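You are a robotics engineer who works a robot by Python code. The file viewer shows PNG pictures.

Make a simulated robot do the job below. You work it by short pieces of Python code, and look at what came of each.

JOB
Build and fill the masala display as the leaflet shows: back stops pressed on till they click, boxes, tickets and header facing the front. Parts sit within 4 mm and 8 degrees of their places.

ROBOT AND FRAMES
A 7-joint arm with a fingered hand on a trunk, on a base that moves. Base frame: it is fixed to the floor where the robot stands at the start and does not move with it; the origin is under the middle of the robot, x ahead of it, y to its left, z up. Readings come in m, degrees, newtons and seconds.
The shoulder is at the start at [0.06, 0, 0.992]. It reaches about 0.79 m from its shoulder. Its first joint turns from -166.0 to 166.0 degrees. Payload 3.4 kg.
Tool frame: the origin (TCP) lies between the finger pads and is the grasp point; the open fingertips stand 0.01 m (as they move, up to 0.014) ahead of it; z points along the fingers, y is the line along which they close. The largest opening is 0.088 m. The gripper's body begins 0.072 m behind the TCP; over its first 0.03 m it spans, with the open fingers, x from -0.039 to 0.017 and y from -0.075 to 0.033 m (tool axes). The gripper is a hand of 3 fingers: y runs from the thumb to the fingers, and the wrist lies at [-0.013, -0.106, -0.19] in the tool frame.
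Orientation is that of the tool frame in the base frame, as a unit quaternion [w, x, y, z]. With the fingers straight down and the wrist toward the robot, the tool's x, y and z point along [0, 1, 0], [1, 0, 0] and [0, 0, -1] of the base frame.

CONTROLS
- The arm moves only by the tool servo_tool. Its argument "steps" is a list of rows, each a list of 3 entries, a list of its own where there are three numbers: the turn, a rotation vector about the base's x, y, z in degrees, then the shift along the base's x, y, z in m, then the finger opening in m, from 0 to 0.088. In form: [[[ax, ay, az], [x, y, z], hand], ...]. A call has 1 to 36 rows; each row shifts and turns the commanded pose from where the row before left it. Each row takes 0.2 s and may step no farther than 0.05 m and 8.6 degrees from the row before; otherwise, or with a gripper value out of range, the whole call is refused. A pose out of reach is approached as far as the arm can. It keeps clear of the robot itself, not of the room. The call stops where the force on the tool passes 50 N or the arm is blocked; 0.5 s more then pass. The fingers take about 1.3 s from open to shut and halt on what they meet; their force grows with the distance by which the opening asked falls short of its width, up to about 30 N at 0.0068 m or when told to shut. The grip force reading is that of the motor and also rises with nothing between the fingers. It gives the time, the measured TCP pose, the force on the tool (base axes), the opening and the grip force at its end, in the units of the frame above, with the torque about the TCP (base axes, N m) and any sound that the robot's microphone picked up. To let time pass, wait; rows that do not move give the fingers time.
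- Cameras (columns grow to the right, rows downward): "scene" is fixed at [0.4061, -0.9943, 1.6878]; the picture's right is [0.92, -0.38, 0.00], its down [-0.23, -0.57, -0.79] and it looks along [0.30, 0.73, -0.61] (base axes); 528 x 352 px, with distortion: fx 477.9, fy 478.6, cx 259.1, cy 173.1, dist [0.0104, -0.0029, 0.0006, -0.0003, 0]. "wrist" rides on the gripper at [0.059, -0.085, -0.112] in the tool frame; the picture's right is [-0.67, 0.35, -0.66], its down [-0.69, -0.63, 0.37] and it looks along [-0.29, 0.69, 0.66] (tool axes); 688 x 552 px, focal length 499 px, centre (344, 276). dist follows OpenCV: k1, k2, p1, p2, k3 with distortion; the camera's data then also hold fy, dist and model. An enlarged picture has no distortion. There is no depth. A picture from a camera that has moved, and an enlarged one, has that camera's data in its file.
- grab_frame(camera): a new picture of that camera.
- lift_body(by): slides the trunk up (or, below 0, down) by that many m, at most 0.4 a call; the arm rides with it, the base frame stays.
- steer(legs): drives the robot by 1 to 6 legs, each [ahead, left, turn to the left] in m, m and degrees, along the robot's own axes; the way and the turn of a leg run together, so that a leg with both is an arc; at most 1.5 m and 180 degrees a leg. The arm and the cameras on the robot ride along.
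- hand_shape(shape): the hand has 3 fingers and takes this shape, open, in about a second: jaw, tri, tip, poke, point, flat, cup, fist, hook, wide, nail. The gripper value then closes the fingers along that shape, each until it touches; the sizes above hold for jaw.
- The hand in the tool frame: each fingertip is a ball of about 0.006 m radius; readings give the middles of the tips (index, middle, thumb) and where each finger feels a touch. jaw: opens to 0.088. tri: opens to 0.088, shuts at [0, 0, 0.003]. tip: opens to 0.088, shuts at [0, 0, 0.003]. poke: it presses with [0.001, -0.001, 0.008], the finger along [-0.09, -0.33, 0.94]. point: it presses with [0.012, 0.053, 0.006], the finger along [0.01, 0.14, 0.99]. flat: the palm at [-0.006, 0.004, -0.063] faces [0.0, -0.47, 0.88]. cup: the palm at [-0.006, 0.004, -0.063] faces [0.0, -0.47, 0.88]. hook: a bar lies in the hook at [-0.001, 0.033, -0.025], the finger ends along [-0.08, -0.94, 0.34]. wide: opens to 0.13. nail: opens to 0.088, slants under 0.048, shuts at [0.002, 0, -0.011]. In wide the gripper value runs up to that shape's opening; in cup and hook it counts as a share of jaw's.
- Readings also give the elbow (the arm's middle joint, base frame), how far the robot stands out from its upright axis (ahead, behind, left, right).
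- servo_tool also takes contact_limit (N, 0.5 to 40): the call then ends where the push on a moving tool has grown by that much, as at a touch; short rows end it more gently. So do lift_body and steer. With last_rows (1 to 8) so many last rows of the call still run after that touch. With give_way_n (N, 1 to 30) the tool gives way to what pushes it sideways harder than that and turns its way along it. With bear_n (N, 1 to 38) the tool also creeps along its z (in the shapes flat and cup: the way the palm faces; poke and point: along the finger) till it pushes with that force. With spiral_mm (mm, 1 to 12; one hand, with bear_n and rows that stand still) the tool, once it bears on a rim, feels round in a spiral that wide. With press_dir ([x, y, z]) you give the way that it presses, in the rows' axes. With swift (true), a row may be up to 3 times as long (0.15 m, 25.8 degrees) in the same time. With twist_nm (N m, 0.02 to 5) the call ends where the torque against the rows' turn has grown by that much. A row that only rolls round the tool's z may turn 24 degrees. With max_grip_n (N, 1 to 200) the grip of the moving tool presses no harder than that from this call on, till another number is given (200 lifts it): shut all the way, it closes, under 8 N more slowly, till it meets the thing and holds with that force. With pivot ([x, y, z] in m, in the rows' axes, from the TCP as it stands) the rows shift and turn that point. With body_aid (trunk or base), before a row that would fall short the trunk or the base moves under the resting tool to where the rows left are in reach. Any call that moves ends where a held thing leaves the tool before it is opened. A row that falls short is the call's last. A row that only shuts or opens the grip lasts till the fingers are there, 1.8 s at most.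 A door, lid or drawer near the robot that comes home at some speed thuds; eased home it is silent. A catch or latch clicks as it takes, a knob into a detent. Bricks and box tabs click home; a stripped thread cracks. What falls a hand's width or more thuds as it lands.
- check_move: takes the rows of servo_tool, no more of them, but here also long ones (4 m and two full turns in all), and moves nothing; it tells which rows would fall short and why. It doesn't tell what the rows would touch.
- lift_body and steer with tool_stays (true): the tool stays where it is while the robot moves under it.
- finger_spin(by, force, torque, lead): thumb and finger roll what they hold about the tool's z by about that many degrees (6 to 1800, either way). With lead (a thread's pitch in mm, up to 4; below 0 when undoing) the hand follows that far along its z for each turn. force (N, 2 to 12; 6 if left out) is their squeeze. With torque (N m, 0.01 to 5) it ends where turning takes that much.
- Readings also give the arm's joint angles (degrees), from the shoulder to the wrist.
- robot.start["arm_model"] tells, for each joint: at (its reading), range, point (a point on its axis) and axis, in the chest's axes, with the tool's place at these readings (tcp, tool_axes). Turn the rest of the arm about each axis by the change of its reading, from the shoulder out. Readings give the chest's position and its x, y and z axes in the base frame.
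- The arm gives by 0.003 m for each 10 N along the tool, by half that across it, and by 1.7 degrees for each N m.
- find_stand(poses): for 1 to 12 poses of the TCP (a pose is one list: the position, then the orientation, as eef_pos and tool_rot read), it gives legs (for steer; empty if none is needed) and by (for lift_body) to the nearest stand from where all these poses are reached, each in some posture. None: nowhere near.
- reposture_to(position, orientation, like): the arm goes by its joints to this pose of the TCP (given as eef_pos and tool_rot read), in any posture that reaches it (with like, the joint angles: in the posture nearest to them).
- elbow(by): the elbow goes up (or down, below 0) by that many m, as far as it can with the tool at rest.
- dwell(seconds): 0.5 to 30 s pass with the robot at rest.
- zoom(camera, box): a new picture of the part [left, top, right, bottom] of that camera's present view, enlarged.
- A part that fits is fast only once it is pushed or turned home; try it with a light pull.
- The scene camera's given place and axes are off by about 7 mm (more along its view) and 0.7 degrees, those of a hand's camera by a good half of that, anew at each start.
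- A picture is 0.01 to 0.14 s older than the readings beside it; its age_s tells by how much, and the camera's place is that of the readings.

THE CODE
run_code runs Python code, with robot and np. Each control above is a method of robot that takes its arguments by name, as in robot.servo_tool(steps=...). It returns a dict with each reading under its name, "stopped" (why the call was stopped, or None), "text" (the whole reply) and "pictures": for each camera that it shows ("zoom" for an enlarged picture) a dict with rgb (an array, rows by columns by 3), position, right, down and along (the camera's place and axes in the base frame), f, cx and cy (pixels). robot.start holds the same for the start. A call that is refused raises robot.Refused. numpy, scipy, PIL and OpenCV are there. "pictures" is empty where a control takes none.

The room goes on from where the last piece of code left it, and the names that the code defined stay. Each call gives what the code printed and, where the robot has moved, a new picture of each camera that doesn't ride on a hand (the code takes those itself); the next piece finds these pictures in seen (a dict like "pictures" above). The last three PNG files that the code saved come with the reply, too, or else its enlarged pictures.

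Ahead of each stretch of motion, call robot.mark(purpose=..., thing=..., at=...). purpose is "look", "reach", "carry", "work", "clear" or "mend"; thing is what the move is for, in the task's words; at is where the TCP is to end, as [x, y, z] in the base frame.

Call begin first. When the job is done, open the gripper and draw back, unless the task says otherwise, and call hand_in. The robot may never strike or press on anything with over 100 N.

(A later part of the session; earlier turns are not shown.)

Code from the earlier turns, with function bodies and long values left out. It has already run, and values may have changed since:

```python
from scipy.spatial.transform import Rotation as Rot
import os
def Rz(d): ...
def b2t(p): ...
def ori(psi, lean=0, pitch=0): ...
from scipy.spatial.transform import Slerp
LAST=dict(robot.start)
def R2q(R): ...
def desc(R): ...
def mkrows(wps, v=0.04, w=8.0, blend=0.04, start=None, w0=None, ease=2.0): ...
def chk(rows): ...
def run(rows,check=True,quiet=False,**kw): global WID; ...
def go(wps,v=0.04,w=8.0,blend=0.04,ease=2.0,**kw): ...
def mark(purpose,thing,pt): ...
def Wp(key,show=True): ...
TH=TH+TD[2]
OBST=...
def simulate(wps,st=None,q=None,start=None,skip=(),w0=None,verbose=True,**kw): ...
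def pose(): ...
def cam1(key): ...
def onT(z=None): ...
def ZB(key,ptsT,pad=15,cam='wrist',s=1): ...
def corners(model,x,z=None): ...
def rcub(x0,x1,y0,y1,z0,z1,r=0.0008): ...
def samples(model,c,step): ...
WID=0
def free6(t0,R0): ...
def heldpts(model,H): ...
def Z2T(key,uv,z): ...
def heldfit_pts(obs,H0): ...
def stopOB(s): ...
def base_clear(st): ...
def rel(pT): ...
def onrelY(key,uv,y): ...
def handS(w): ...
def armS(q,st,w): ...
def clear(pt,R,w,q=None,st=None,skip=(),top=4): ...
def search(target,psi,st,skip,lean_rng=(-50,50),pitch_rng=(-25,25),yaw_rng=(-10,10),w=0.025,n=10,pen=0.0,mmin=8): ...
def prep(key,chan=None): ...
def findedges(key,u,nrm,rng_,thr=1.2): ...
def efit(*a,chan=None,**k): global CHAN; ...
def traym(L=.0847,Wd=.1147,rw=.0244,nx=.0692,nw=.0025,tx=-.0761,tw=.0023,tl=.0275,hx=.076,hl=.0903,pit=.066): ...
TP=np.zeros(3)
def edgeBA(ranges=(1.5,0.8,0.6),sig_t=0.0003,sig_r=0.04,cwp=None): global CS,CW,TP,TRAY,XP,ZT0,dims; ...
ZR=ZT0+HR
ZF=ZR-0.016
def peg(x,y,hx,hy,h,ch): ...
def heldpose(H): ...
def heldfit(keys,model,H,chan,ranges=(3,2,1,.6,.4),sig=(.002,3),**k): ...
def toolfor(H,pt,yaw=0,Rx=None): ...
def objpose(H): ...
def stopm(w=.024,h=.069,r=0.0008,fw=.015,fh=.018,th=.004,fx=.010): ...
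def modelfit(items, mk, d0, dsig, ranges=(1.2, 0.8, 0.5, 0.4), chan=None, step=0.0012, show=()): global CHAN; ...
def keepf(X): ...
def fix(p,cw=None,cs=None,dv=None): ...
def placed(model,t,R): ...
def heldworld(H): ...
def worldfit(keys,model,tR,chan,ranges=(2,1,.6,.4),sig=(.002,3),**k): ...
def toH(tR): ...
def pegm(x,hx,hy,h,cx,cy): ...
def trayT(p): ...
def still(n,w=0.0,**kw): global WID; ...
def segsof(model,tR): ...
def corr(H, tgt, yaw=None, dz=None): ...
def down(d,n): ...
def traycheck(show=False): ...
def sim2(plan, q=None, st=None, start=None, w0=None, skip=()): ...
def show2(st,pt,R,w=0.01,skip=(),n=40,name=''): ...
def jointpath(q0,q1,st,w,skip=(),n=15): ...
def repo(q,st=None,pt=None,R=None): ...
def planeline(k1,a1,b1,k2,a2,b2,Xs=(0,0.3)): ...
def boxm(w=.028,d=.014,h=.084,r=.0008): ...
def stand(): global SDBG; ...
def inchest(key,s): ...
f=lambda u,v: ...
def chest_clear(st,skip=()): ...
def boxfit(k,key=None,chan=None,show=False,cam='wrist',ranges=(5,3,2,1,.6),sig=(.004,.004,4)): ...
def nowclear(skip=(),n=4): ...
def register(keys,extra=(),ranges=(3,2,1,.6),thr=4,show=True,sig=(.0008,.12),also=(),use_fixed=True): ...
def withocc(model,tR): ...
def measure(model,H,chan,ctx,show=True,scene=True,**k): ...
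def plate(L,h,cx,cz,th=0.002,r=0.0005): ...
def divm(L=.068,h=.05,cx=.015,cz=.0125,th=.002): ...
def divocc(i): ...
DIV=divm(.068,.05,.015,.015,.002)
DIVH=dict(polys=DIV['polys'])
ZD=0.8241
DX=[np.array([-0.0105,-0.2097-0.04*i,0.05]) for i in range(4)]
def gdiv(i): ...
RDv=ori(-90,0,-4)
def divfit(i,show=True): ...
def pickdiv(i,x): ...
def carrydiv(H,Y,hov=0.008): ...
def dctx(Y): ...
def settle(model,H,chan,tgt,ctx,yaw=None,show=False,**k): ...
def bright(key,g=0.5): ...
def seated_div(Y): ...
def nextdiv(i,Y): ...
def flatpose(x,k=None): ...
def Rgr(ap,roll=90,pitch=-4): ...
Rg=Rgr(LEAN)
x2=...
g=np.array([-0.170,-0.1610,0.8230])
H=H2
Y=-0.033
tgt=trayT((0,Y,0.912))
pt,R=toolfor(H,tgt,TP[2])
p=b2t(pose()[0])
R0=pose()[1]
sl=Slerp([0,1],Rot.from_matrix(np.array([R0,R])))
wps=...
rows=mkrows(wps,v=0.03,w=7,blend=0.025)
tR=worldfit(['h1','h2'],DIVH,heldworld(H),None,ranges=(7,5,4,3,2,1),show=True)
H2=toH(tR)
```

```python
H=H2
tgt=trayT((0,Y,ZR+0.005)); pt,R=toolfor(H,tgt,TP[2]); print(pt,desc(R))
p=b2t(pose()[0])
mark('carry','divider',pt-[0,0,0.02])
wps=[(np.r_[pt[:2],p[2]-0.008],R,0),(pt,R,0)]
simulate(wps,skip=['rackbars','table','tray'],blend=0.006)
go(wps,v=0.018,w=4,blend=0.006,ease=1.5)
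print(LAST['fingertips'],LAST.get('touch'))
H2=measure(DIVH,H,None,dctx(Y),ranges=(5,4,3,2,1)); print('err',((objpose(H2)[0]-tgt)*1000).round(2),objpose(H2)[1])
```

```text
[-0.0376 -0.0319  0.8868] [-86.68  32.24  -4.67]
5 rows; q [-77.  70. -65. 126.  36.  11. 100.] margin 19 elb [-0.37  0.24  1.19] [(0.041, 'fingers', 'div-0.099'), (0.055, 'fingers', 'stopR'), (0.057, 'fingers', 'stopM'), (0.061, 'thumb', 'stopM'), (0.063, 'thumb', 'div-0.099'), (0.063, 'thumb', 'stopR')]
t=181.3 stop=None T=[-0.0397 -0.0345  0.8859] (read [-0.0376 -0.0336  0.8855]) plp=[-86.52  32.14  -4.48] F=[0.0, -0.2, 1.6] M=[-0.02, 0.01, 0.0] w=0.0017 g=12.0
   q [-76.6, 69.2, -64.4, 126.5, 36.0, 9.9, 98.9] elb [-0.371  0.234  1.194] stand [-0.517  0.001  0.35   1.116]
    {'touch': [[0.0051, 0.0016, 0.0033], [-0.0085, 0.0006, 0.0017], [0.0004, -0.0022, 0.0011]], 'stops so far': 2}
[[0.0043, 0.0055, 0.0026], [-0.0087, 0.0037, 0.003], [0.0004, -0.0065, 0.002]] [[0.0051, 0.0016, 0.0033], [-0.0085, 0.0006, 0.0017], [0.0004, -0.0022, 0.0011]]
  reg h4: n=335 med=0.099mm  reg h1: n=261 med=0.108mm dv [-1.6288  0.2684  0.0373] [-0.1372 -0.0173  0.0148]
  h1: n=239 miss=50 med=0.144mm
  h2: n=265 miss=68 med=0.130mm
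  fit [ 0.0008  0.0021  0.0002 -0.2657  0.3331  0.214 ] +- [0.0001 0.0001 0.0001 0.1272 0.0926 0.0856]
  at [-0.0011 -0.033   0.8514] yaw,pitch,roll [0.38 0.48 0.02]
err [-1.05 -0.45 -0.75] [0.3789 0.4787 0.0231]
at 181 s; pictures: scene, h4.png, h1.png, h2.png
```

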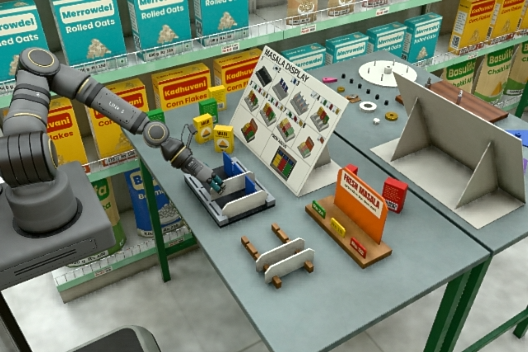

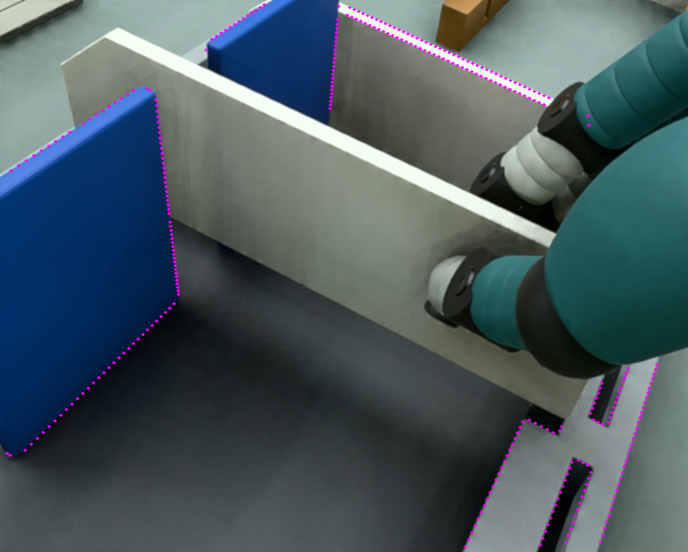

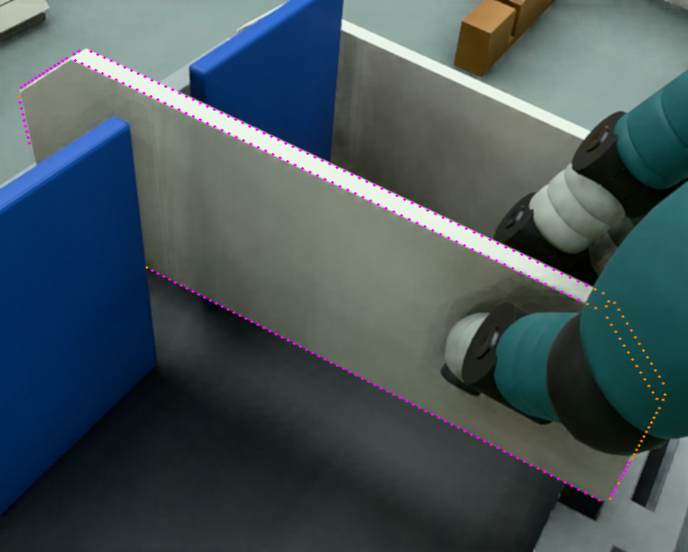

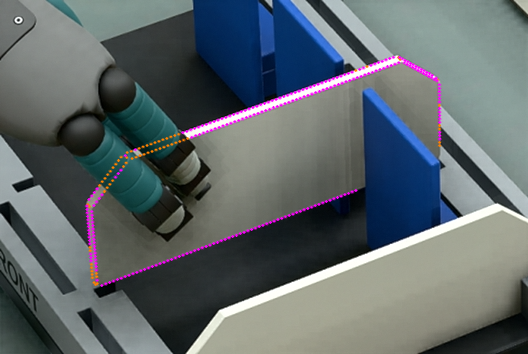

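```python
H=H2
def sc(row,f,dz): 
    a=np.array(row[0])*f; s=np.array(row[1])*f; s[2]=dz; return [a.tolist(),s.tolist(),row[2]]
row=corr(H,tgt,dz=0); row[0][0]*=0.5; row[0][1]*=0.5
run([sc(row,0.85,-0.002)],check=False)
H2=measure(DIVH,H,None,dctx(Y),ranges=(3,2,1),show=False); print('err',((objpose(H2)[0]-tgt)*1000).round(2),objpose(H2)[1])
```

```text
t=181.9 stop=None T=[-0.0365 -0.0325  0.8843] (read [-0.0366 -0.0326  0.8832]) plp=[-86.49  32.14  -4.39] F=[0.0, -0.4, 0.5] M=[-0.01, -0.02, 0.0] w=0.0017 g=11.6
   q [-76.5, 69.5, -64.3, 126.1, 36.2, 10.1, 99.1] elb [-0.368  0.235  1.193] stand [-0.517  0.001  0.35   1.116]
    {'touch': [[0.0051, 0.0018, 0.0031], [-0.0091, 0.0015, 0.002], [-0.0005, -0.0021, 0.0012]], 'stops so far': 2}
  reg h4: n=345 med=0.103mm  reg h1: n=270 med=0.110mm dv [0.571  0.8658 0.109 ] [ 0.0263 -0.003   0.0511]
  h1: n=234 miss=51 med=0.144mm
  h2: n=272 miss=63 med=0.122mm
  fit [-0.0017 -0.0015  0.     -0.0545 -0.0085 -0.0651] +- [0.0001 0.0001 0.0001 0.127  0.0949 0.0849]
  at [ 0.0002 -0.032   0.8498] yaw,pitch,roll [0.35 0.48 0.08]
err [ 0.2   0.53 -2.32] [0.3465 0.481  0.0764]
at 182 s; pictures: scene, h1.png, h4.png, h2.png
```

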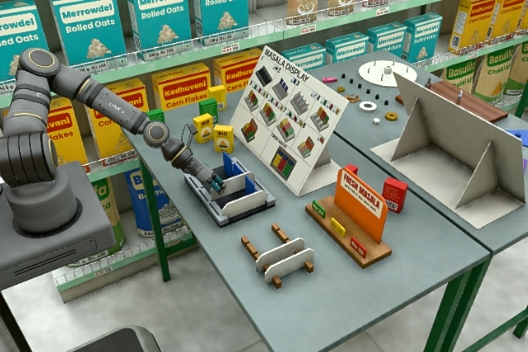

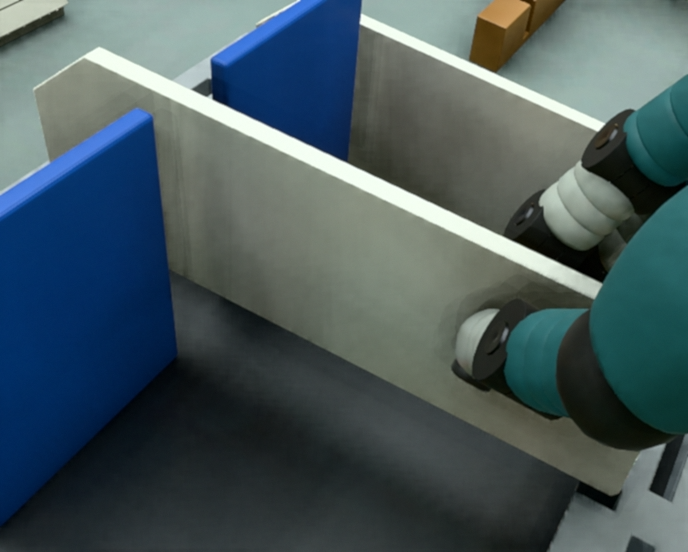

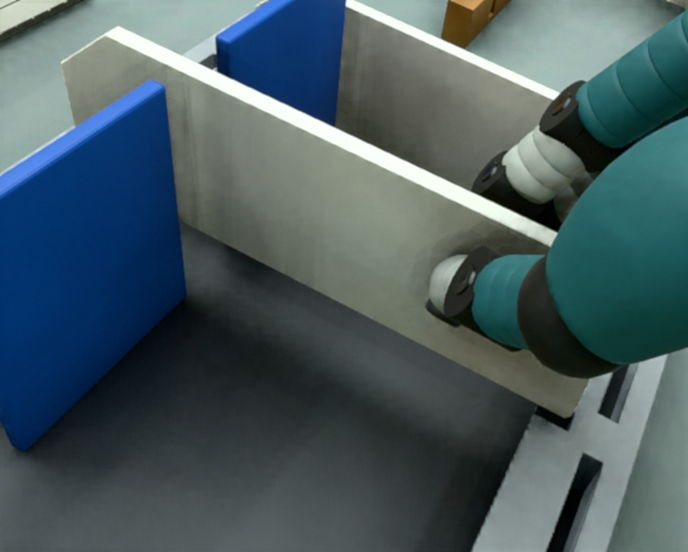

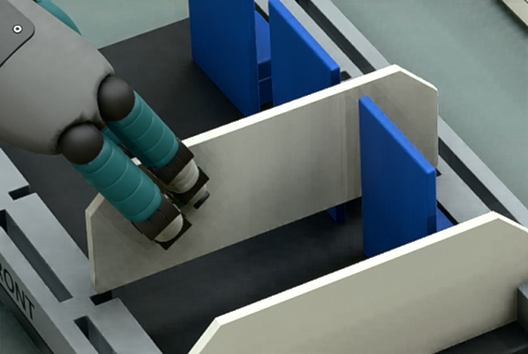

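```python
H=H2
row=corr(H,tgt,dz=0); row[0][0]*=0.3; row[0][1]*=0.3
rows=[sc(row,0.9,-0.0005)]+down(0.008,4)
run(rows,check=False,contact_limit=4)
H2=measure(DIVH,H,None,dctx(Y),ranges=(4,3,2,1),show=False); print('err',((objpose(H2)[0]-trayT((0,Y,ZF)))*1000).round(2),objpose(H2)[1])
```

```text
t=183.3 stop=None T=[-0.0378 -0.0319  0.8772] (read [-0.038  -0.0311  0.8759]) plp=[-87.03  32.48  -4.76] F=[0.2, -0.1, -0.1] M=[0.02, 0.03, -0.03] w=0.0006 g=11.7
   q [-76.7, 71.9, -63.2, 125.4, 37.3, 10.2, 100.8] elb [-0.371  0.238  1.181] stand [-0.517  0.002  0.35   1.116]
    {'touch': [[0.0043, 0.0025, 0.0033], [-0.0091, 0.0006, 0.0032], [-0.0013, -0.0025, 0.0023]], 'stops so far': 2}
  reg h4: n=324 med=0.101mm  reg h1: n=257 med=0.103mm dv [-0.0506  2.0901  1.4808] [ 0.0174 -0.0992  0.1925]
  h1: n=202 miss=58 med=0.155mm
  h2: n=233 miss=71 med=0.138mm
  fit [ 0.0005 -0.0005 -0.0023 -1.3395  0.096   0.5655] +- [0.0001 0.0001 0.0001 0.148  0.1162 0.1061]
  at [-0.0005 -0.0326  0.8405] yaw,pitch,roll [ 0.4   0.44 -1.68]
err [-0.44 -0.04  9.42] [ 0.3992  0.4407 -1.6786]
at 183 s; pictures: scene, h1.png, h4.png, h2.png
```

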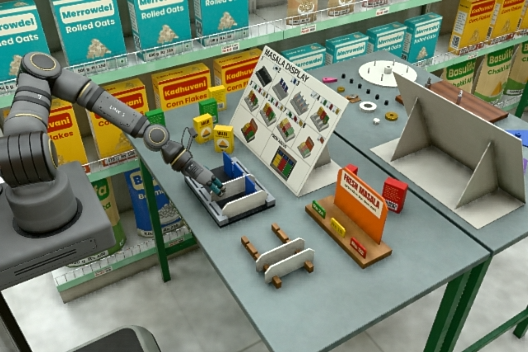

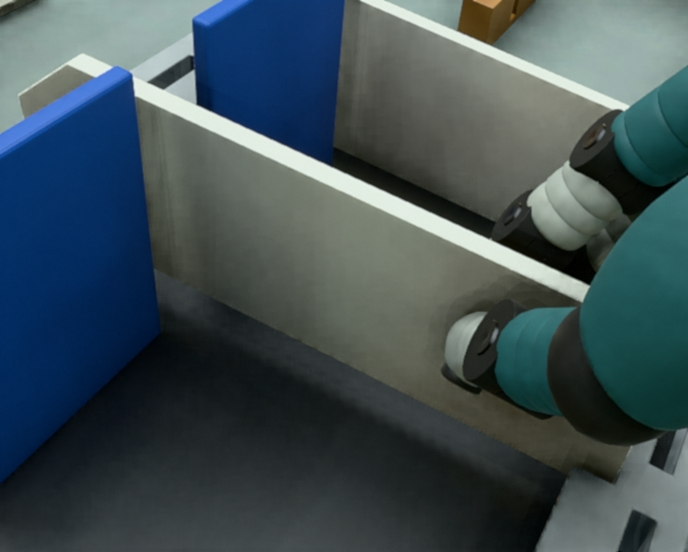

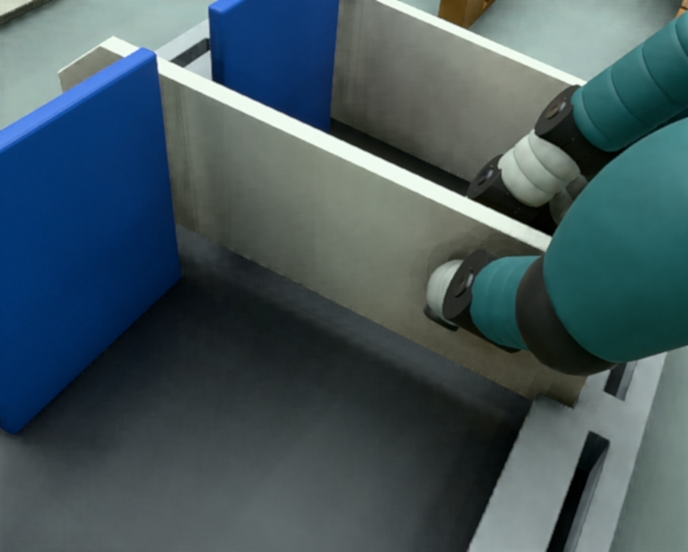

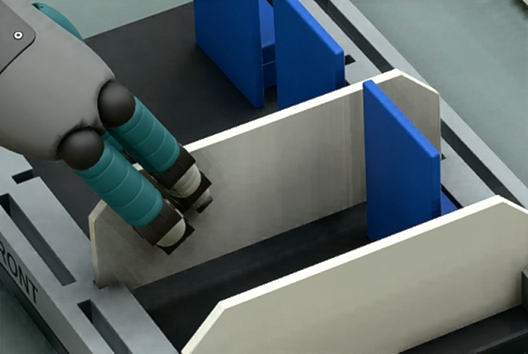

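```python
H=H2
def stepsT(d,n): return [[[0,0,0],(Rz(TH)@np.array(d,float)/n).tolist(),WID] for _ in range(n)]
run(stepsT([0.0003,-0.0007,-0.0102],4),check=False,contact_limit=6)
H2=measure(DIVH,H,None,dctx(Y),ranges=(4,3,2,1),show=False); print('err',((objpose(H2)[0]-trayT((0,Y,ZF)))*1000).round(2),objpose(H2)[1])
```

```text
t=184.4 stop=None T=[-0.0357 -0.0323  0.8658] (read [-0.0368 -0.0333  0.868 ]) plp=[-87.17  32.63  -4.73] F=[-2.0, 0.0, 0.4] M=[0.01, -0.01, -0.02] w=0.0005 g=11.8
   q [-75.5, 73.0, -61.8, 124.4, 37.9, 9.4, 101.2] elb [-0.365  0.237  1.18 ] stand [-0.517  0.002  0.353  1.116]
    {'touch': [[0.0052, 0.0025, 0.0016], [-0.0082, 0.0016, 0.002], [-0.0009, -0.0021, 0.0027]], 'stops so far': 2}
  reg h4: n=381 med=0.123mm  reg h1: n=277 med=0.103mm dv [1.6292 0.147  0.2458] [ 0.0048 -0.1797  0.0173]
  h1: n=177 miss=45 med=0.135mm
  h2: n=204 miss=64 med=0.128mm
  fit [-0.0012  0.0003  0.0022  1.7809  0.3593  0.1864] +- [0.0002 0.0001 0.0001 0.1372 0.1258 0.1127]
  at [ 0.0006 -0.0325  0.8315] yaw,pitch,roll [0.47 0.36 0.18]
err [0.68 0.03 0.41] [0.4684 0.3614 0.1769]
at 184 s; pictures: scene, h1.png, h4.png, h2.png
```

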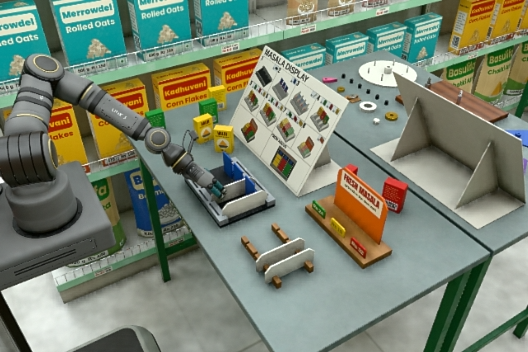

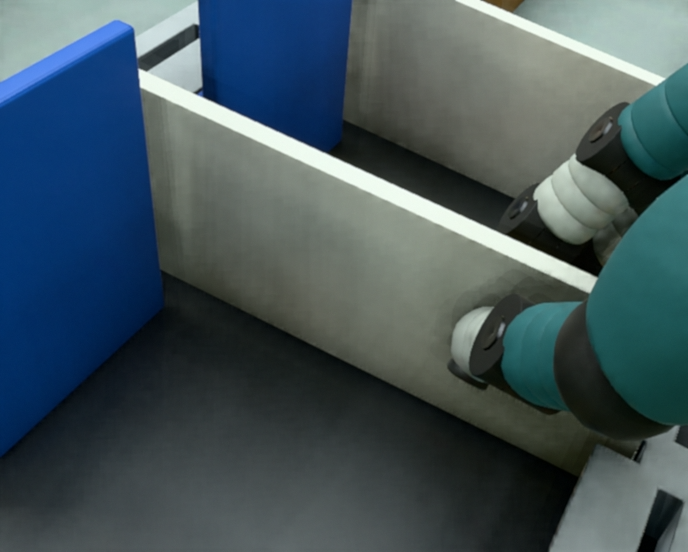

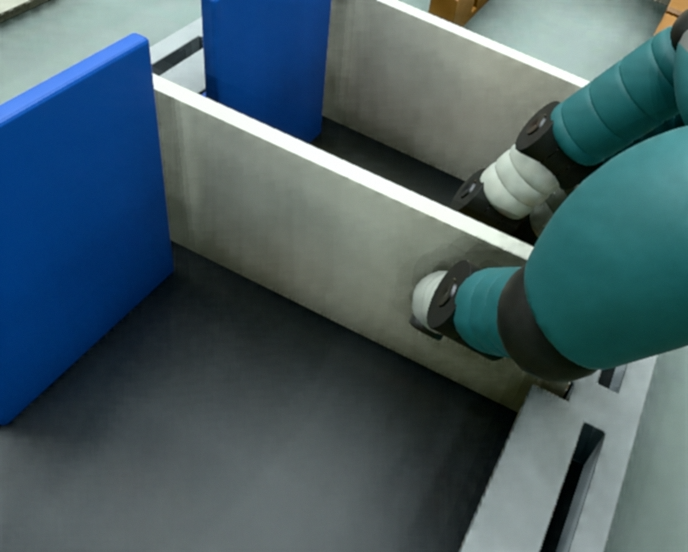

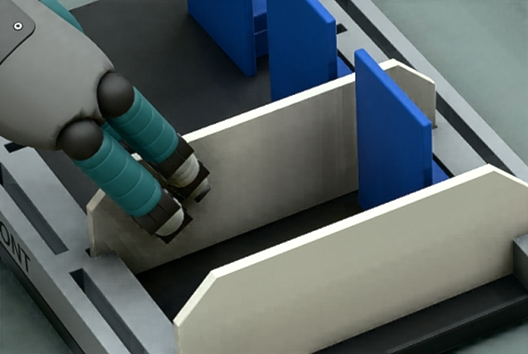

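```python
seated_div(-0.033)
GD=0.018
def gdiv(i): return np.array([DX[i][0]+0.001,DX[i][1]+0.0005,ZD+0.05-GD])
i=2
p=b2t(pose()[0]); top=0.935
wps=[(np.r_[p[0]-0.005,p[1],top],None,0.016),(np.r_[gdiv(i)[:2],top],RDv,0.016),(gdiv(i)+[0,0,0.038],RDv,0.016)]
simulate(wps+[(gdiv(i),RDv,0.014)],w0=0.016,skip=['tray','table','div-0.033','d2'],blend=0.02)
mark('clear','divider',wps[0][0])
run([[[0,0,0],[0,0,0],0.016]],quiet=True)
mark('reach','divider',gdiv(i)); go(wps,blend=0.02)
x=divfit(i,True); print(x)
traycheck()
```

```text
12 rows; q [-15.  71. -55.  83.  20.  32.  67.] margin 19 elb [-0.2   0.04  1.18] [(0.004, 'thumb', 'rackbars'), (0.006, 'fingers', 'rackbars'), (0.009, 'fingers', 'd3'), (0.031, 'fingers', 'div-0.099'), (0.043, 'palm', 'd3'), (0.044, 'thumb', 'd3')]
t=188.5 stop=None T=[-0.0097 -0.2893  0.8944] (read [-0.0107 -0.2894  0.8954]) plp=[-90.23  -0.12  -3.57] F=[0.1, 0.2, -0.4] M=[-0.02, 0.02, 0.0] w=0.0161 g=0.1
   q [-15.9, 66.2, -57.4, 85.1, 19.0, 35.2, 64.0] elb [-0.212  0.042  1.202] stand [-0.516  0.001  0.35   1.116]
    {'stops so far': 2}
  b1: n=188 miss=68 med=0.105mm
  fit [-0.0085 -0.2893  0.0141 -0.0004] +- [0.0001 0.0001 0.0741 0.0001]
[-0.0085 -0.2893  0.0141 -0.0004]
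  tr: n=615 miss=302 med=0.055mm
  fit [-0.0001  0.0004  0.0638] +- [0.     0.0001 0.0307]
at 189 s; pictures: scene, b1.png
```

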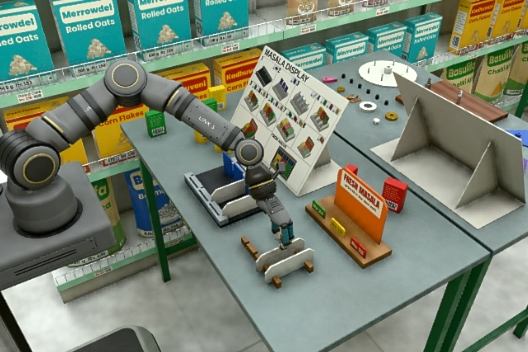

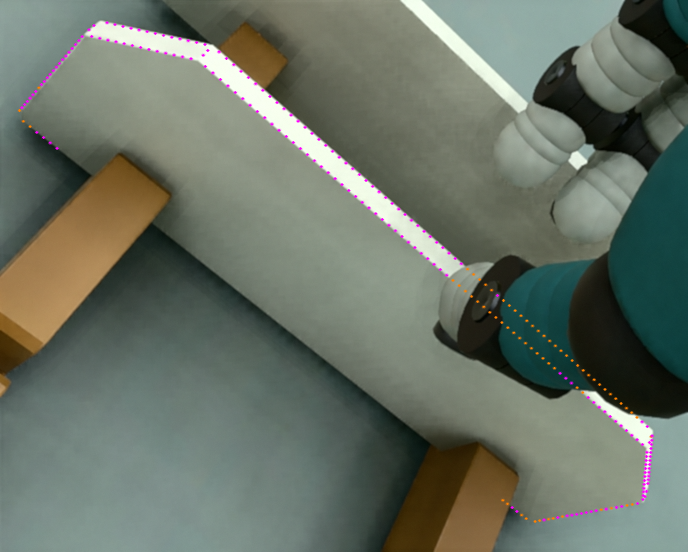

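```python
def pickdiv(i,x):
    g=np.array([x[0]+0.001,x[1]+0.0003,ZD+x[3]+0.05-GD]); R=ori(-90+x[2],0,-4)
    mark('reach','divider',g)
    rows=mkrows([(g,R,0.015)],v=0.015,ease=1)+[[[0,0,0],[0,0,0],0.012],[[0,0,0],[0,0,0],0.0]]
    run(rows,max_grip_n=11); print(LAST['fingertips'],LAST.get('touch'))
    ZB('b1',[np.array([x[0],x[1],ZD])+v for v in DIV['polys'][0]['V']],pad=15)
    tR=worldfit(['b1'],DIV,onT(ZD)(x,0),None,ranges=(3,2,1),show=False); os.remove('b1.png')
    OBST.pop(f'd{i}'); return toH(tR)
def heldcheck(model,H,chan=None,ranges=(5,4,3,2,1),show=True):
    ZB('h1',heldpts(model,H),pad=25); ZB('h2',heldpts(model,H),pad=8,cam='scene')
    tR=worldfit(['h1','h2'],model,heldworld(H),chan,ranges=ranges,show=show)
    H2=toH(tR); print('  slip mm (tool)',((H2[0]-H[0])*1000).round(1),'turn',np.degrees(Rot.from_matrix(H2[1]@H[1].T).as_rotvec()).round(1)); return H2
H=pickdiv(i,x)
Y=0.033
p=b2t(pose()[0]); mark('carry','divider',trayT((0,Y,ZF+0.032)))
go([(p+[0,0,0.03],None,0)],v=0.012,ease=1.5)
H=heldcheck(DIVH,H)
```

```text
t=191.1 stop=None T=[-0.0087 -0.289   0.8546] (read [-0.0091 -0.2875  0.8543]) plp=[-90.16   0.02  -4.33] F=[-0.4, -0.5, 0.5] M=[-0.01, -0.02, -0.02] w=0.002 g=11.0
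   q [-15.1, 72.0, -55.5, 83.2, 20.2, 32.3, 67.4] elb [-0.203  0.043  1.181] stand [-0.517  0.001  0.35   1.116]
    {'mean force': [0.06, -0.21, 0.38], 'touch': [[0.0046, 0.0027, 0.0032], [-0.0096, 0.0024, 0.0028], [-0.0003, -0.0023, 0.0014]], 'stops so far': 2}
[[0.0047, 0.0064, 0.0025], [-0.0093, 0.0057, 0.0015], [-0.0003, -0.0057, 0.0021]] [[0.0046, 0.0027, 0.0032], [-0.0096, 0.0024, 0.0028], [-0.0003, -0.0023, 0.0014]]
  b1: n=182 miss=59 med=0.151mm
  fit [-0.0011 -0.002   0.0001 -3.2522  0.0475 -0.135 ] +- [0.0001 0.0003 0.0003 0.3637 0.4088 0.2833]
  at [-0.01   -0.2911  0.8238] yaw,pitch,roll [-0.14  0.54 -3.21]
t=192.5 stop=None T=[-0.0092 -0.29    0.886 ] (read [-0.0089 -0.2886  0.8853]) plp=[-90.24   0.11  -4.26] F=[0.1, -0.5, 0.3] M=[-0.02, 0.03, 0.02] w=0.0009 g=10.9
   q [-16.1, 67.8, -57.2, 84.6, 19.0, 34.4, 65.5] elb [-0.211  0.045  1.198] stand [-0.517  0.001  0.35   1.116]
    {'touch': [[0.005, 0.0026, 0.0026], [-0.0095, 0.0026, 0.0026], [-0.0003, -0.002, 0.0019]], 'stops so far': 2}
  h1: n=257 miss=62 med=0.108mm
  h2: n=286 miss=72 med=0.115mm
  fit [-0.0006  0.0008  0.0003  1.3997  1.0253  1.9366] +- [0.0001 0.0001 0.0001 0.0995 0.0841 0.0535]
  at [-0.0108 -0.2911  0.8555] yaw,pitch,roll [ 1.75  1.23 -1.58]
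  slip mm (tool) [-0.4 -0.8 -0.4] turn [ 1.5 -0.7 -2. ]
at 192 s; pictures: scene, h1.png, h2.png
```

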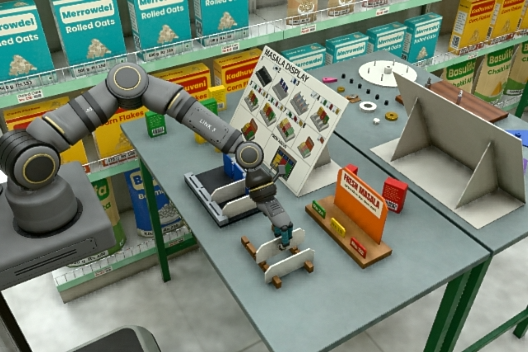

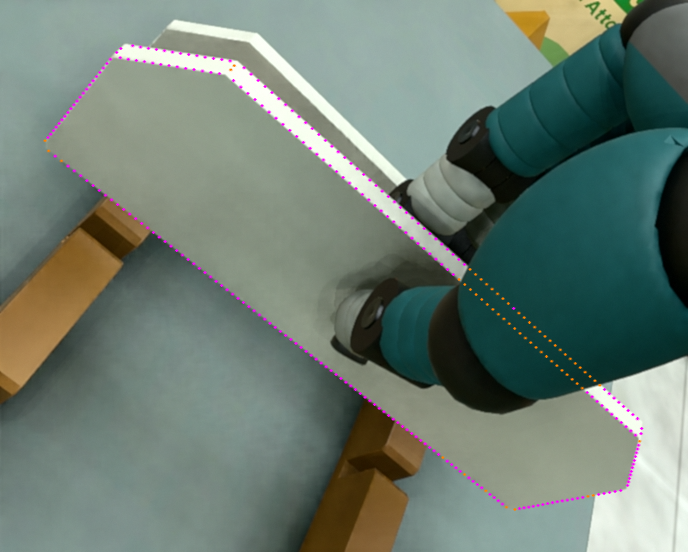

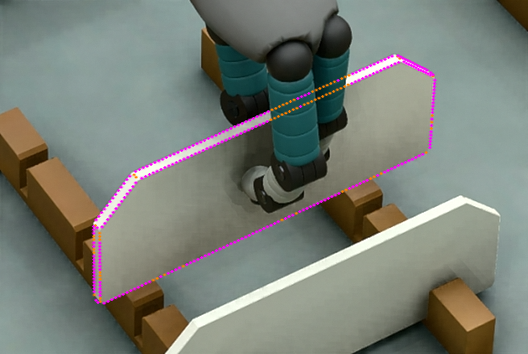

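```python
def carrydiv(H,Y):
    p=b2t(pose()[0]); tgt=trayT((0,Y,ZR+0.005)); pt,R=toolfor(H,tgt,TP[2])
    wps=[(np.r_[p[0],p[1]+0.01,p[2]+0.025],None,0),(np.r_[pt[0],-0.15,0.957],R,0),(np.r_[pt[:2],0.957],R,0),(pt,R,0)]
    simulate(wps+[(pt-[0,0,0.021],R,0)],skip=['tray','table','rackbars'],blend=0.016)
    go(wps,v=0.028,blend=0.016,ease=2.5)
    H2=measure(DIVH,H,None,dctx(Y),ranges=(5,4,3,2,1)); print('err',((objpose(H2)[0]-tgt)*1000).round(2),objpose(H2)[1],'slip',((H2[0]-H[0])*1000).round(1)); return H2,tgt
H,tgt=carrydiv(H,Y)
```

```text
13 rows; q [-56.  73. -59.  83.  22.  60.  99.] margin 45 elb [-0.29  0.2   1.18] [(0.015, 'fingers', 'stopM'), (0.02, 'thumb', 'stopL'), (0.022, 'fingers', 'stopL'), (0.027, 'thumb', 'stopM'), (0.03, 'palm', 'stopM'), (0.031, 'palm', 'stopL')]
t=196.4 stop=None T=[-0.      0.0343  0.8825] (read [0.0004 0.0336 0.8815]) plp=[-91.82   1.08  -2.64] F=[-0.1, 1.1, -0.2] M=[-0.01, 0.0, 0.02] w=0.0017 g=10.7
   q [-57.0, 70.1, -60.0, 84.4, 20.0, 60.8, 97.9] elb [-0.296  0.199  1.19 ] stand [-0.517  0.002  0.353  1.116]
    {'touch': [[0.0051, 0.0022, 0.0029], [-0.0088, 0.0021, 0.0029], [0.0002, -0.0018, 0.0017]], 'stops so far': 2}
  reg h4: n=588 med=0.174mm  reg h1: n=287 med=0.212mm dv [-0.8625  0.5051  0.5511] [ 0.106  -0.0274  0.0185]
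  h1: n=241 miss=65 med=0.154mm
  h2: n=274 miss=62 med=0.125mm
  fit [ 0.0007  0.0004 -0.001   1.0313  0.1929 -0.4741] +- [0.0001 0.0001 0.0001 0.1271 0.0872 0.0676]
  at [-0.0004  0.0344  0.851 ] yaw,pitch,roll [-0.22  0.24  1.05]
err [-0.32  0.88 -1.09] [-0.2187  0.2376  1.0497] slip [ 0.7 -0.4  1. ]
at 196 s; pictures: scene, h4.png, h1.png, h2.png
```

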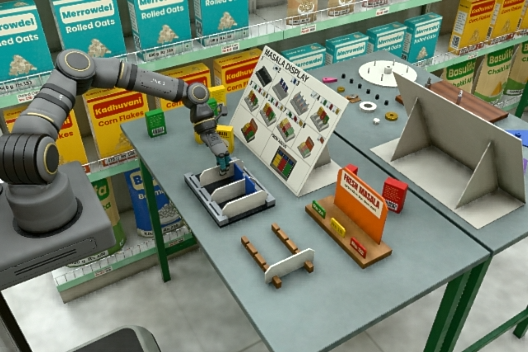

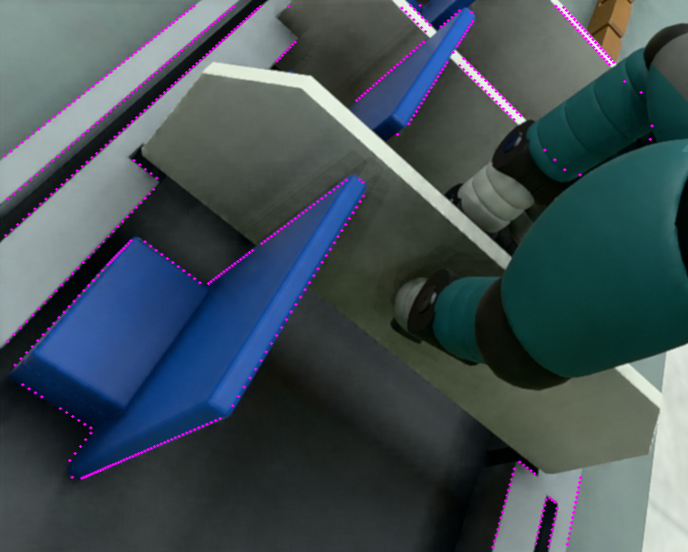

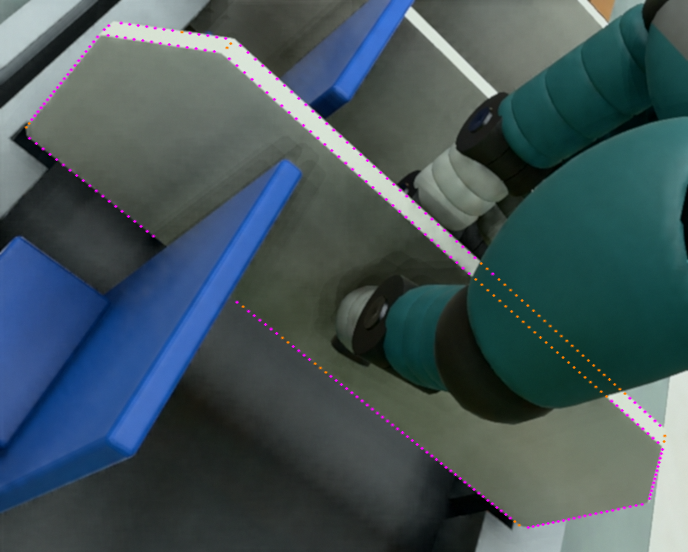

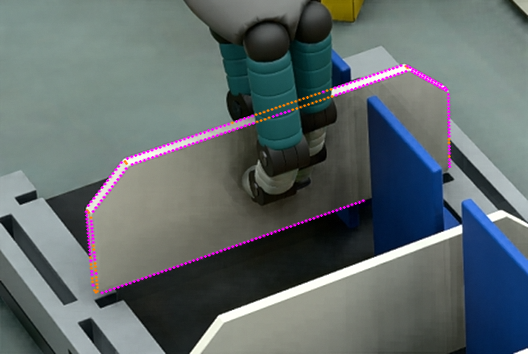

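```python
def insertdiv(H,tgt,Y,f=0.75):
    o,_=objpose(H)
    rows=[sc(corr(H,tgt,dz=0),f,-0.001)]+down(0.003,2)+down(o[2]-0.004-ZF+0.0005,6)
    run(rows,check=False,contact_limit=5)
    H2=measure(DIVH,H,None,dctx(Y),ranges=(4,3,2,1),show=False); print('err',((objpose(H2)[0]-trayT((0,Y,ZF)))*1000).round(2),objpose(H2)[1]); return H2
H=insertdiv(H,tgt,Y)
```

```text
t=198.6 stop=stopped in row 8: the force on the tool changed by as much as was asked; the commanded pose now lies on the row's line, as far along as the tool got T=[0.0004 0.035  0.8686] (read [0.0015 0.035  0.8685]) plp=[-91.39   1.33  -3.37] F=[0.4, -0.9, 0.0] M=[-0.02, 0.0, 0.0] w=0.0018 g=11.4
   q [-57.6, 73.4, -60.5, 83.8, 22.4, 59.9, 97.8] elb [-0.297  0.2    1.173] stand [-0.517  0.002  0.35   1.118]
    {'touch': [[0.005, 0.0019, 0.0029], [-0.0091, 0.0024, 0.0018], [0.0005, -0.0018, 0.0022]], 'stops so far': 2, 'stopped in row 8': "the force on the tool changed by as much as was asked; the commanded pose now lies on the row's line, as far along as the tool got"}
  reg h4: n=579 med=0.176mm  reg h1: n=308 med=0.239mm dv [-0.523   0.3741 -0.1882] [0.1522 0.077  0.0177]
  h1: n=200 miss=64 med=0.137mm
  h2: n=233 miss=60 med=0.154mm
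  fit [ 0.0004 -0.0007  0.0009 -1.2256 -1.5613 -0.1156] +- [0.0001 0.0001 0.0001 0.1473 0.1025 0.079 ]
  at [0.0004 0.0338 0.8379] yaw,pitch,roll [ 0.12 -1.34 -1.14]
err [0.47 0.37 6.8 ] [ 0.1198 -1.3378 -1.141 ]
at 199 s; pictures: scene, h1.png, h4.png, h2.png
```

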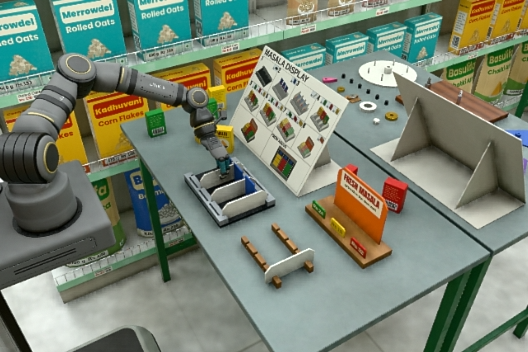

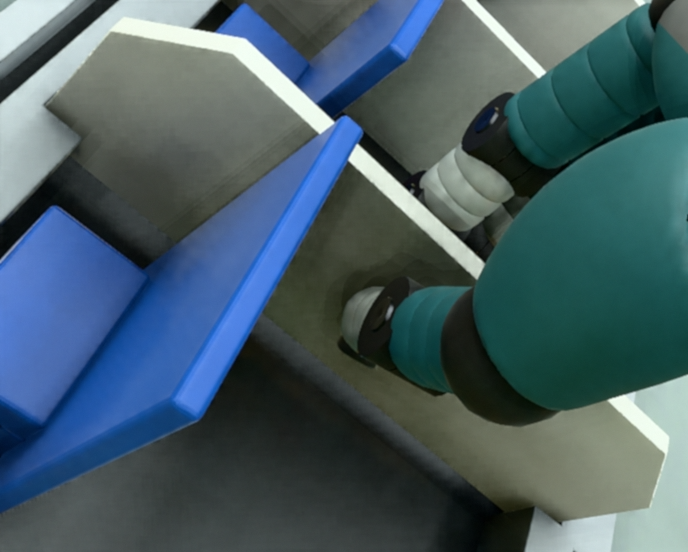

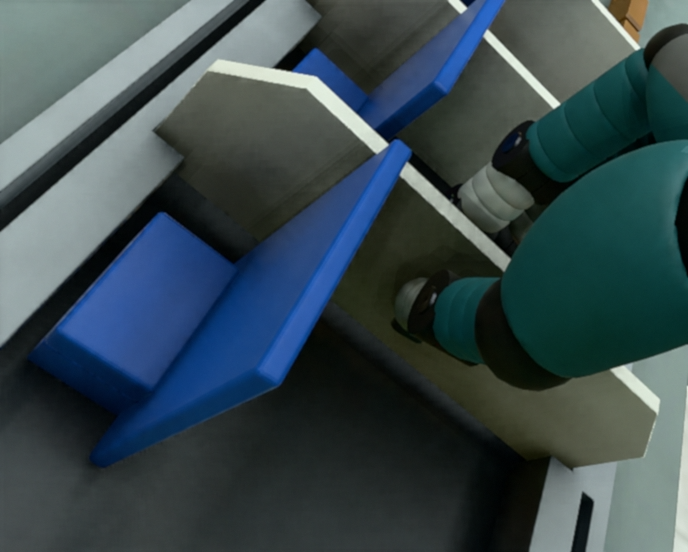

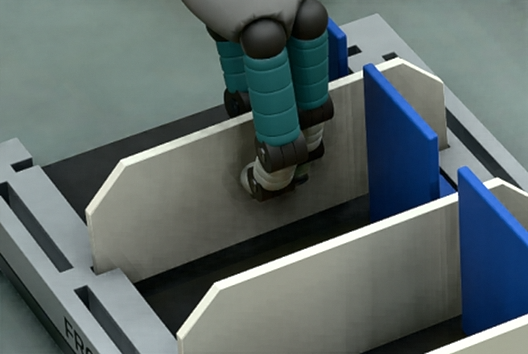

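```python
run(stepsT([-0.0006,-0.001,-0.001],1)+stepsT([0,0,-0.0066],3),check=False,contact_limit=7)
H=measure(DIVH,H,None,dctx(Y),ranges=(4,3,2,1),show=False); print('err',((objpose(H)[0]-trayT((0,Y,ZF)))*1000).round(2),objpose(H)[1]); os.remove('h4.png'); os.remove('h1.png')
```

```text
t=200.3 stop=None T=[0.0025 0.034  0.8611] (read [0.0018 0.0334 0.8617]) plp=[-91.25   1.27  -3.4 ] F=[0.3, 0.6, 1.8] M=[0.03, 0.03, 0.0] w=0.0007 g=11.3
   q [-57.0, 74.2, -59.9, 83.3, 22.7, 59.3, 98.0] elb [-0.294  0.199  1.173] stand [-0.517  0.002  0.35   1.118]
    {'touch': [[0.0048, 0.0017, 0.003], [-0.0099, 0.0023, 0.003], [0.0004, -0.0017, 0.0016]], 'stops so far': 2}
  reg h4: n=569 med=0.166mm  reg h1: n=297 med=0.226mm dv [0.8087 0.3383 0.4678] [0.0665 0.0588 0.098 ]
  h1: n=190 miss=60 med=0.140mm
  h2: n=212 miss=62 med=0.133mm
  fit [-0.0021  0.0007  0.0007  2.7671  1.5772 -0.2766] +- [0.0001 0.0001 0.0001 0.1447 0.1087 0.0843]
  at [0.0005 0.0338 0.8311] yaw,pitch,roll [-0.06 -0.15  1.81]
err [ 0.57  0.38 -0.01] [-0.0585 -0.147   1.81  ]
at 200 s; pictures: scene, h2.png
```

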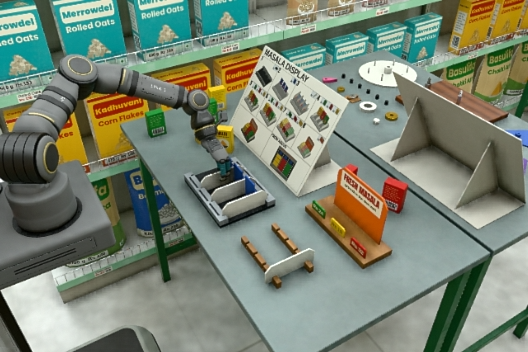

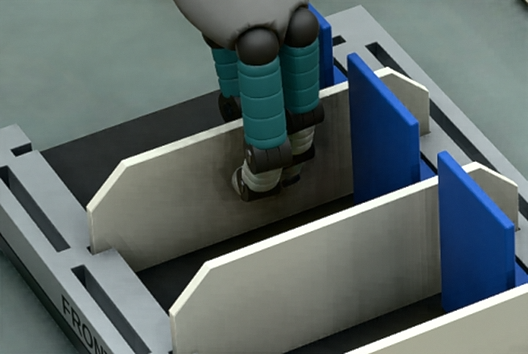

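```python
seated_div(0.033)
i=3
p=b2t(pose()[0]); top=0.935
wps=[(np.r_[p[0]-0.004,p[1],top],None,0.016),(np.r_[gdiv(i)[:2],top],RDv,0.016),(gdiv(i)+[0,0,0.038],RDv,0.016)]
simulate(wps+[(gdiv(i),RDv,0.014)],w0=0.016,skip=['tray','table','div0.033','d3','rackbars'],blend=0.02)
mark('clear','divider',wps[0][0])
run([[[0,0,0],[0,0,0],0.016]],quiet=True)
mark('reach','divider',gdiv(i)); go(wps,blend=0.02)
x=divfit(i,False); os.remove('b1.png')
assert np.hypot(x[0]-DX[i][0],x[1]-DX[i][1])<0.004
H=pickdiv(i,x)
Y=0.099
p=b2t(pose()[0]); mark('carry','divider',trayT((0,Y,ZF+0.032)))
go([(p+[0,0,0.03],None,0)],v=0.012,ease=1.5)
H=heldcheck(DIVH,H)
```

```text
15 rows; q [ -8.  74. -55.  77.  22.  32.  63.] margin 44 elb [-0.2   0.01  1.17] [(0.014, 'fingers', 'stopM'), (0.02, 'thumb', 'stopL'), (0.026, 'fingers', 'stopL'), (0.031, 'thumb', 'stopM'), (0.034, 'fingers', 'div-0.033'), (0.036, 'fingers', 'stopR')]
t=204.8 stop=None T=[-0.0115 -0.3302  0.8947] (read [-0.0112 -0.3304  0.8956]) plp=[-90.34   0.16  -3.76] F=[0.8, -0.7, 0.0] M=[0.0, 0.0, -0.03] w=0.0158 g=0.0
   q [-8.3, 68.0, -56.2, 79.3, 20.1, 34.9, 60.4] elb [-0.206  0.009  1.197] stand [-0.517  0.001  0.35   1.118]
    {'stops so far': 2}
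  b1: n=204 miss=52 med=0.117mm
  fit [-0.0098 -0.3286  0.0507 -0.0009] +- [0.0001 0.0001 0.0804 0.0001]
t=207.4 stop=None T=[-0.0073 -0.3293  0.8557] (read [-0.0072 -0.3291  0.855 ]) plp=[-89.87  -0.12  -4.05] F=[1.2, -5.0, -0.1] M=[-0.03, 0.0, -0.01] w=0.0 g=11.1
   q [-7.6, 73.5, -54.6, 77.0, 20.9, 32.5, 63.3] elb [-0.2    0.01   1.172] stand [-0.516  0.     0.347  1.119]
    {'mean force': [0.36, -1.41, 0.39], 'touch': [[0.0051, 0.0003, 0.0047], [-0.009, -0.0003, 0.0029], [-0.0004, -0.0039, 0.0022]], 'stops so far': 2}
[[0.0047, 0.0028, 0.0043], [-0.0109, 0.0039, 0.0032], [0.0003, -0.0074, 0.0026]] [[0.0051, 0.0003, 0.0047], [-0.009, -0.0003, 0.0029], [-0.0004, -0.0039, 0.0022]]
  b1: n=188 miss=53 med=0.136mm
  fit [ 0.0006 -0.0022 -0.0006 -4.788  -0.4594 -0.1588] +- [0.0001 0.0003 0.0003 0.3536 0.3767 0.2582]
  at [-0.0095 -0.3308  0.8226] yaw,pitch,roll [-0.12  0.28 -4.8 ]
t=209.0 stop=None T=[-0.0064 -0.3278  0.8848] (read [-0.0059 -0.3261  0.8836]) plp=[-89.86  -0.12  -4.05] F=[0.0, 0.4, 0.2] M=[-0.02, 0.0, 0.0] w=0.0 g=10.5
   q [-8.6, 69.8, -55.8, 78.3, 19.9, 34.5, 61.7] elb [-0.204  0.013  1.19 ] stand [-0.516  0.001  0.35   1.117]
    {'touch': [[0.0067, -0.0017, 0.0025], [-0.0089, 0.0014, 0.0024], [0.0006, -0.0031, 0.0013]], 'stops so far': 2}
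  h1: n=269 miss=74 med=0.124mm
  h2: n=274 miss=84 med=0.128mm
  fit [ 0.0008  0.003   0.0007  5.2022 -0.2601  6.896 ] +- [0.0001 0.0001 0.0001 0.0956 0.0989 0.0592]
  at [-0.0073 -0.3265  0.8524] yaw,pitch,roll [ 6.76 -1.07  0.23]
  slip mm (tool) [ 1.2 -2.8 -0.9] turn [ 5.1  1.6 -6.8]
at 209 s; pictures: scene, h1.png, h2.png
```

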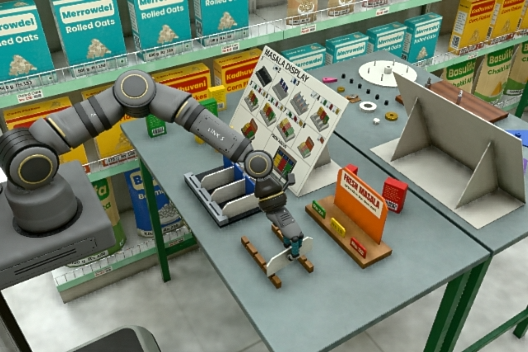

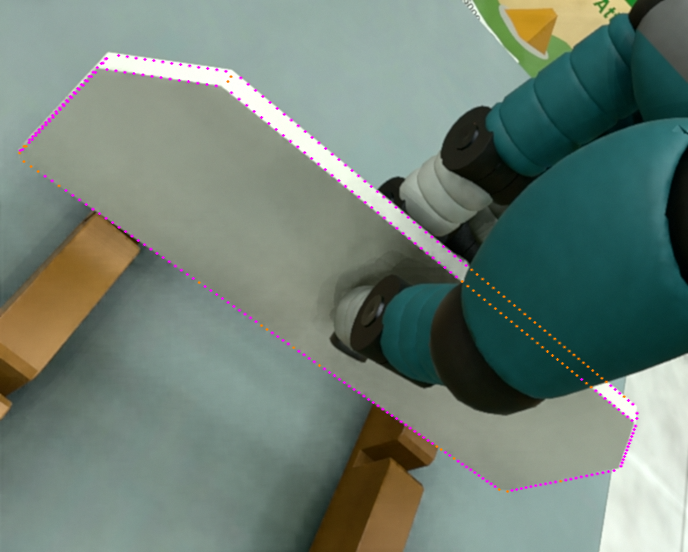

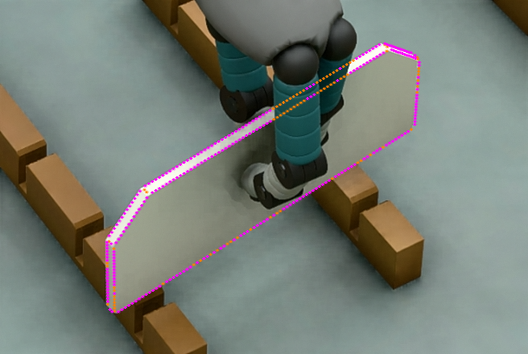

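```python
print(LAST['fingertips'])
H,tgt=carrydiv(H,Y); print(LAST['fingertips'])
```

```text
[[0.0079, 0.0024, 0.0041], [-0.0092, 0.0058, 0.0032], [-0.0003, -0.0077, 0.002]]
16 rows; q [-56.  78. -59.  67.  23.  77. 108.] margin 33 elb [-0.29  0.2   1.15] [(0.015, 'fingers', 'stopL'), (0.026, 'thumb', 'stopL'), (0.029, 'palm', 'stopL'), (0.034, 'fingers', 'div0.033'), (0.042, 'cam', 'Y2'), (0.049, 'fingers', 'stopM')]
t=213.8 stop=None T=[-0.0004  0.0982  0.8843] (read [0.0003 0.0991 0.8858]) plp=[-96.62  -1.09  -4.65] F=[-1.0, -0.1, 0.7] M=[0.0, 0.0, -0.01] w=0.0 g=10.7
   q [-56.8, 76.6, -60.5, 67.8, 22.5, 78.0, 106.4] elb [-0.293  0.201  1.164] stand [-0.517  0.001  0.353  1.118]
    {'touch': [[0.0059, -0.0021, 0.0034], [-0.0095, 0.0005, 0.0032], [0.0008, -0.005, 0.0039]], 'stops so far': 2}
  reg h4: n=388 med=0.154mm  reg h1: n=222 med=0.211mm dv [-1.058  -0.0422 -1.1592] [-0.0935  0.1154  0.0998]
  h1: n=274 miss=69 med=0.084mm
  h2: n=282 miss=47 med=0.166mm
  fit [ 0.0007  0.0002 -0.0002 -4.2437 -0.3046  3.187 ] +- [0.0001 0.0001 0.0001 0.1316 0.0945 0.0664]
  at [-0.0011  0.0995  0.8517] yaw,pitch,roll [ 3.1   0.41 -4.49]
err [-0.99  0.02 -0.35] [ 3.1039  0.4129 -4.486 ] slip [ 0.7 -0.2  0.1]
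[[0.0062, 0.0011, 0.003], [-0.0092, 0.0058, 0.0032], [-0.0005, -0.0094, 0.0033]]
at 214 s; pictures: scene, h4.png, h1.png, h2.png
```

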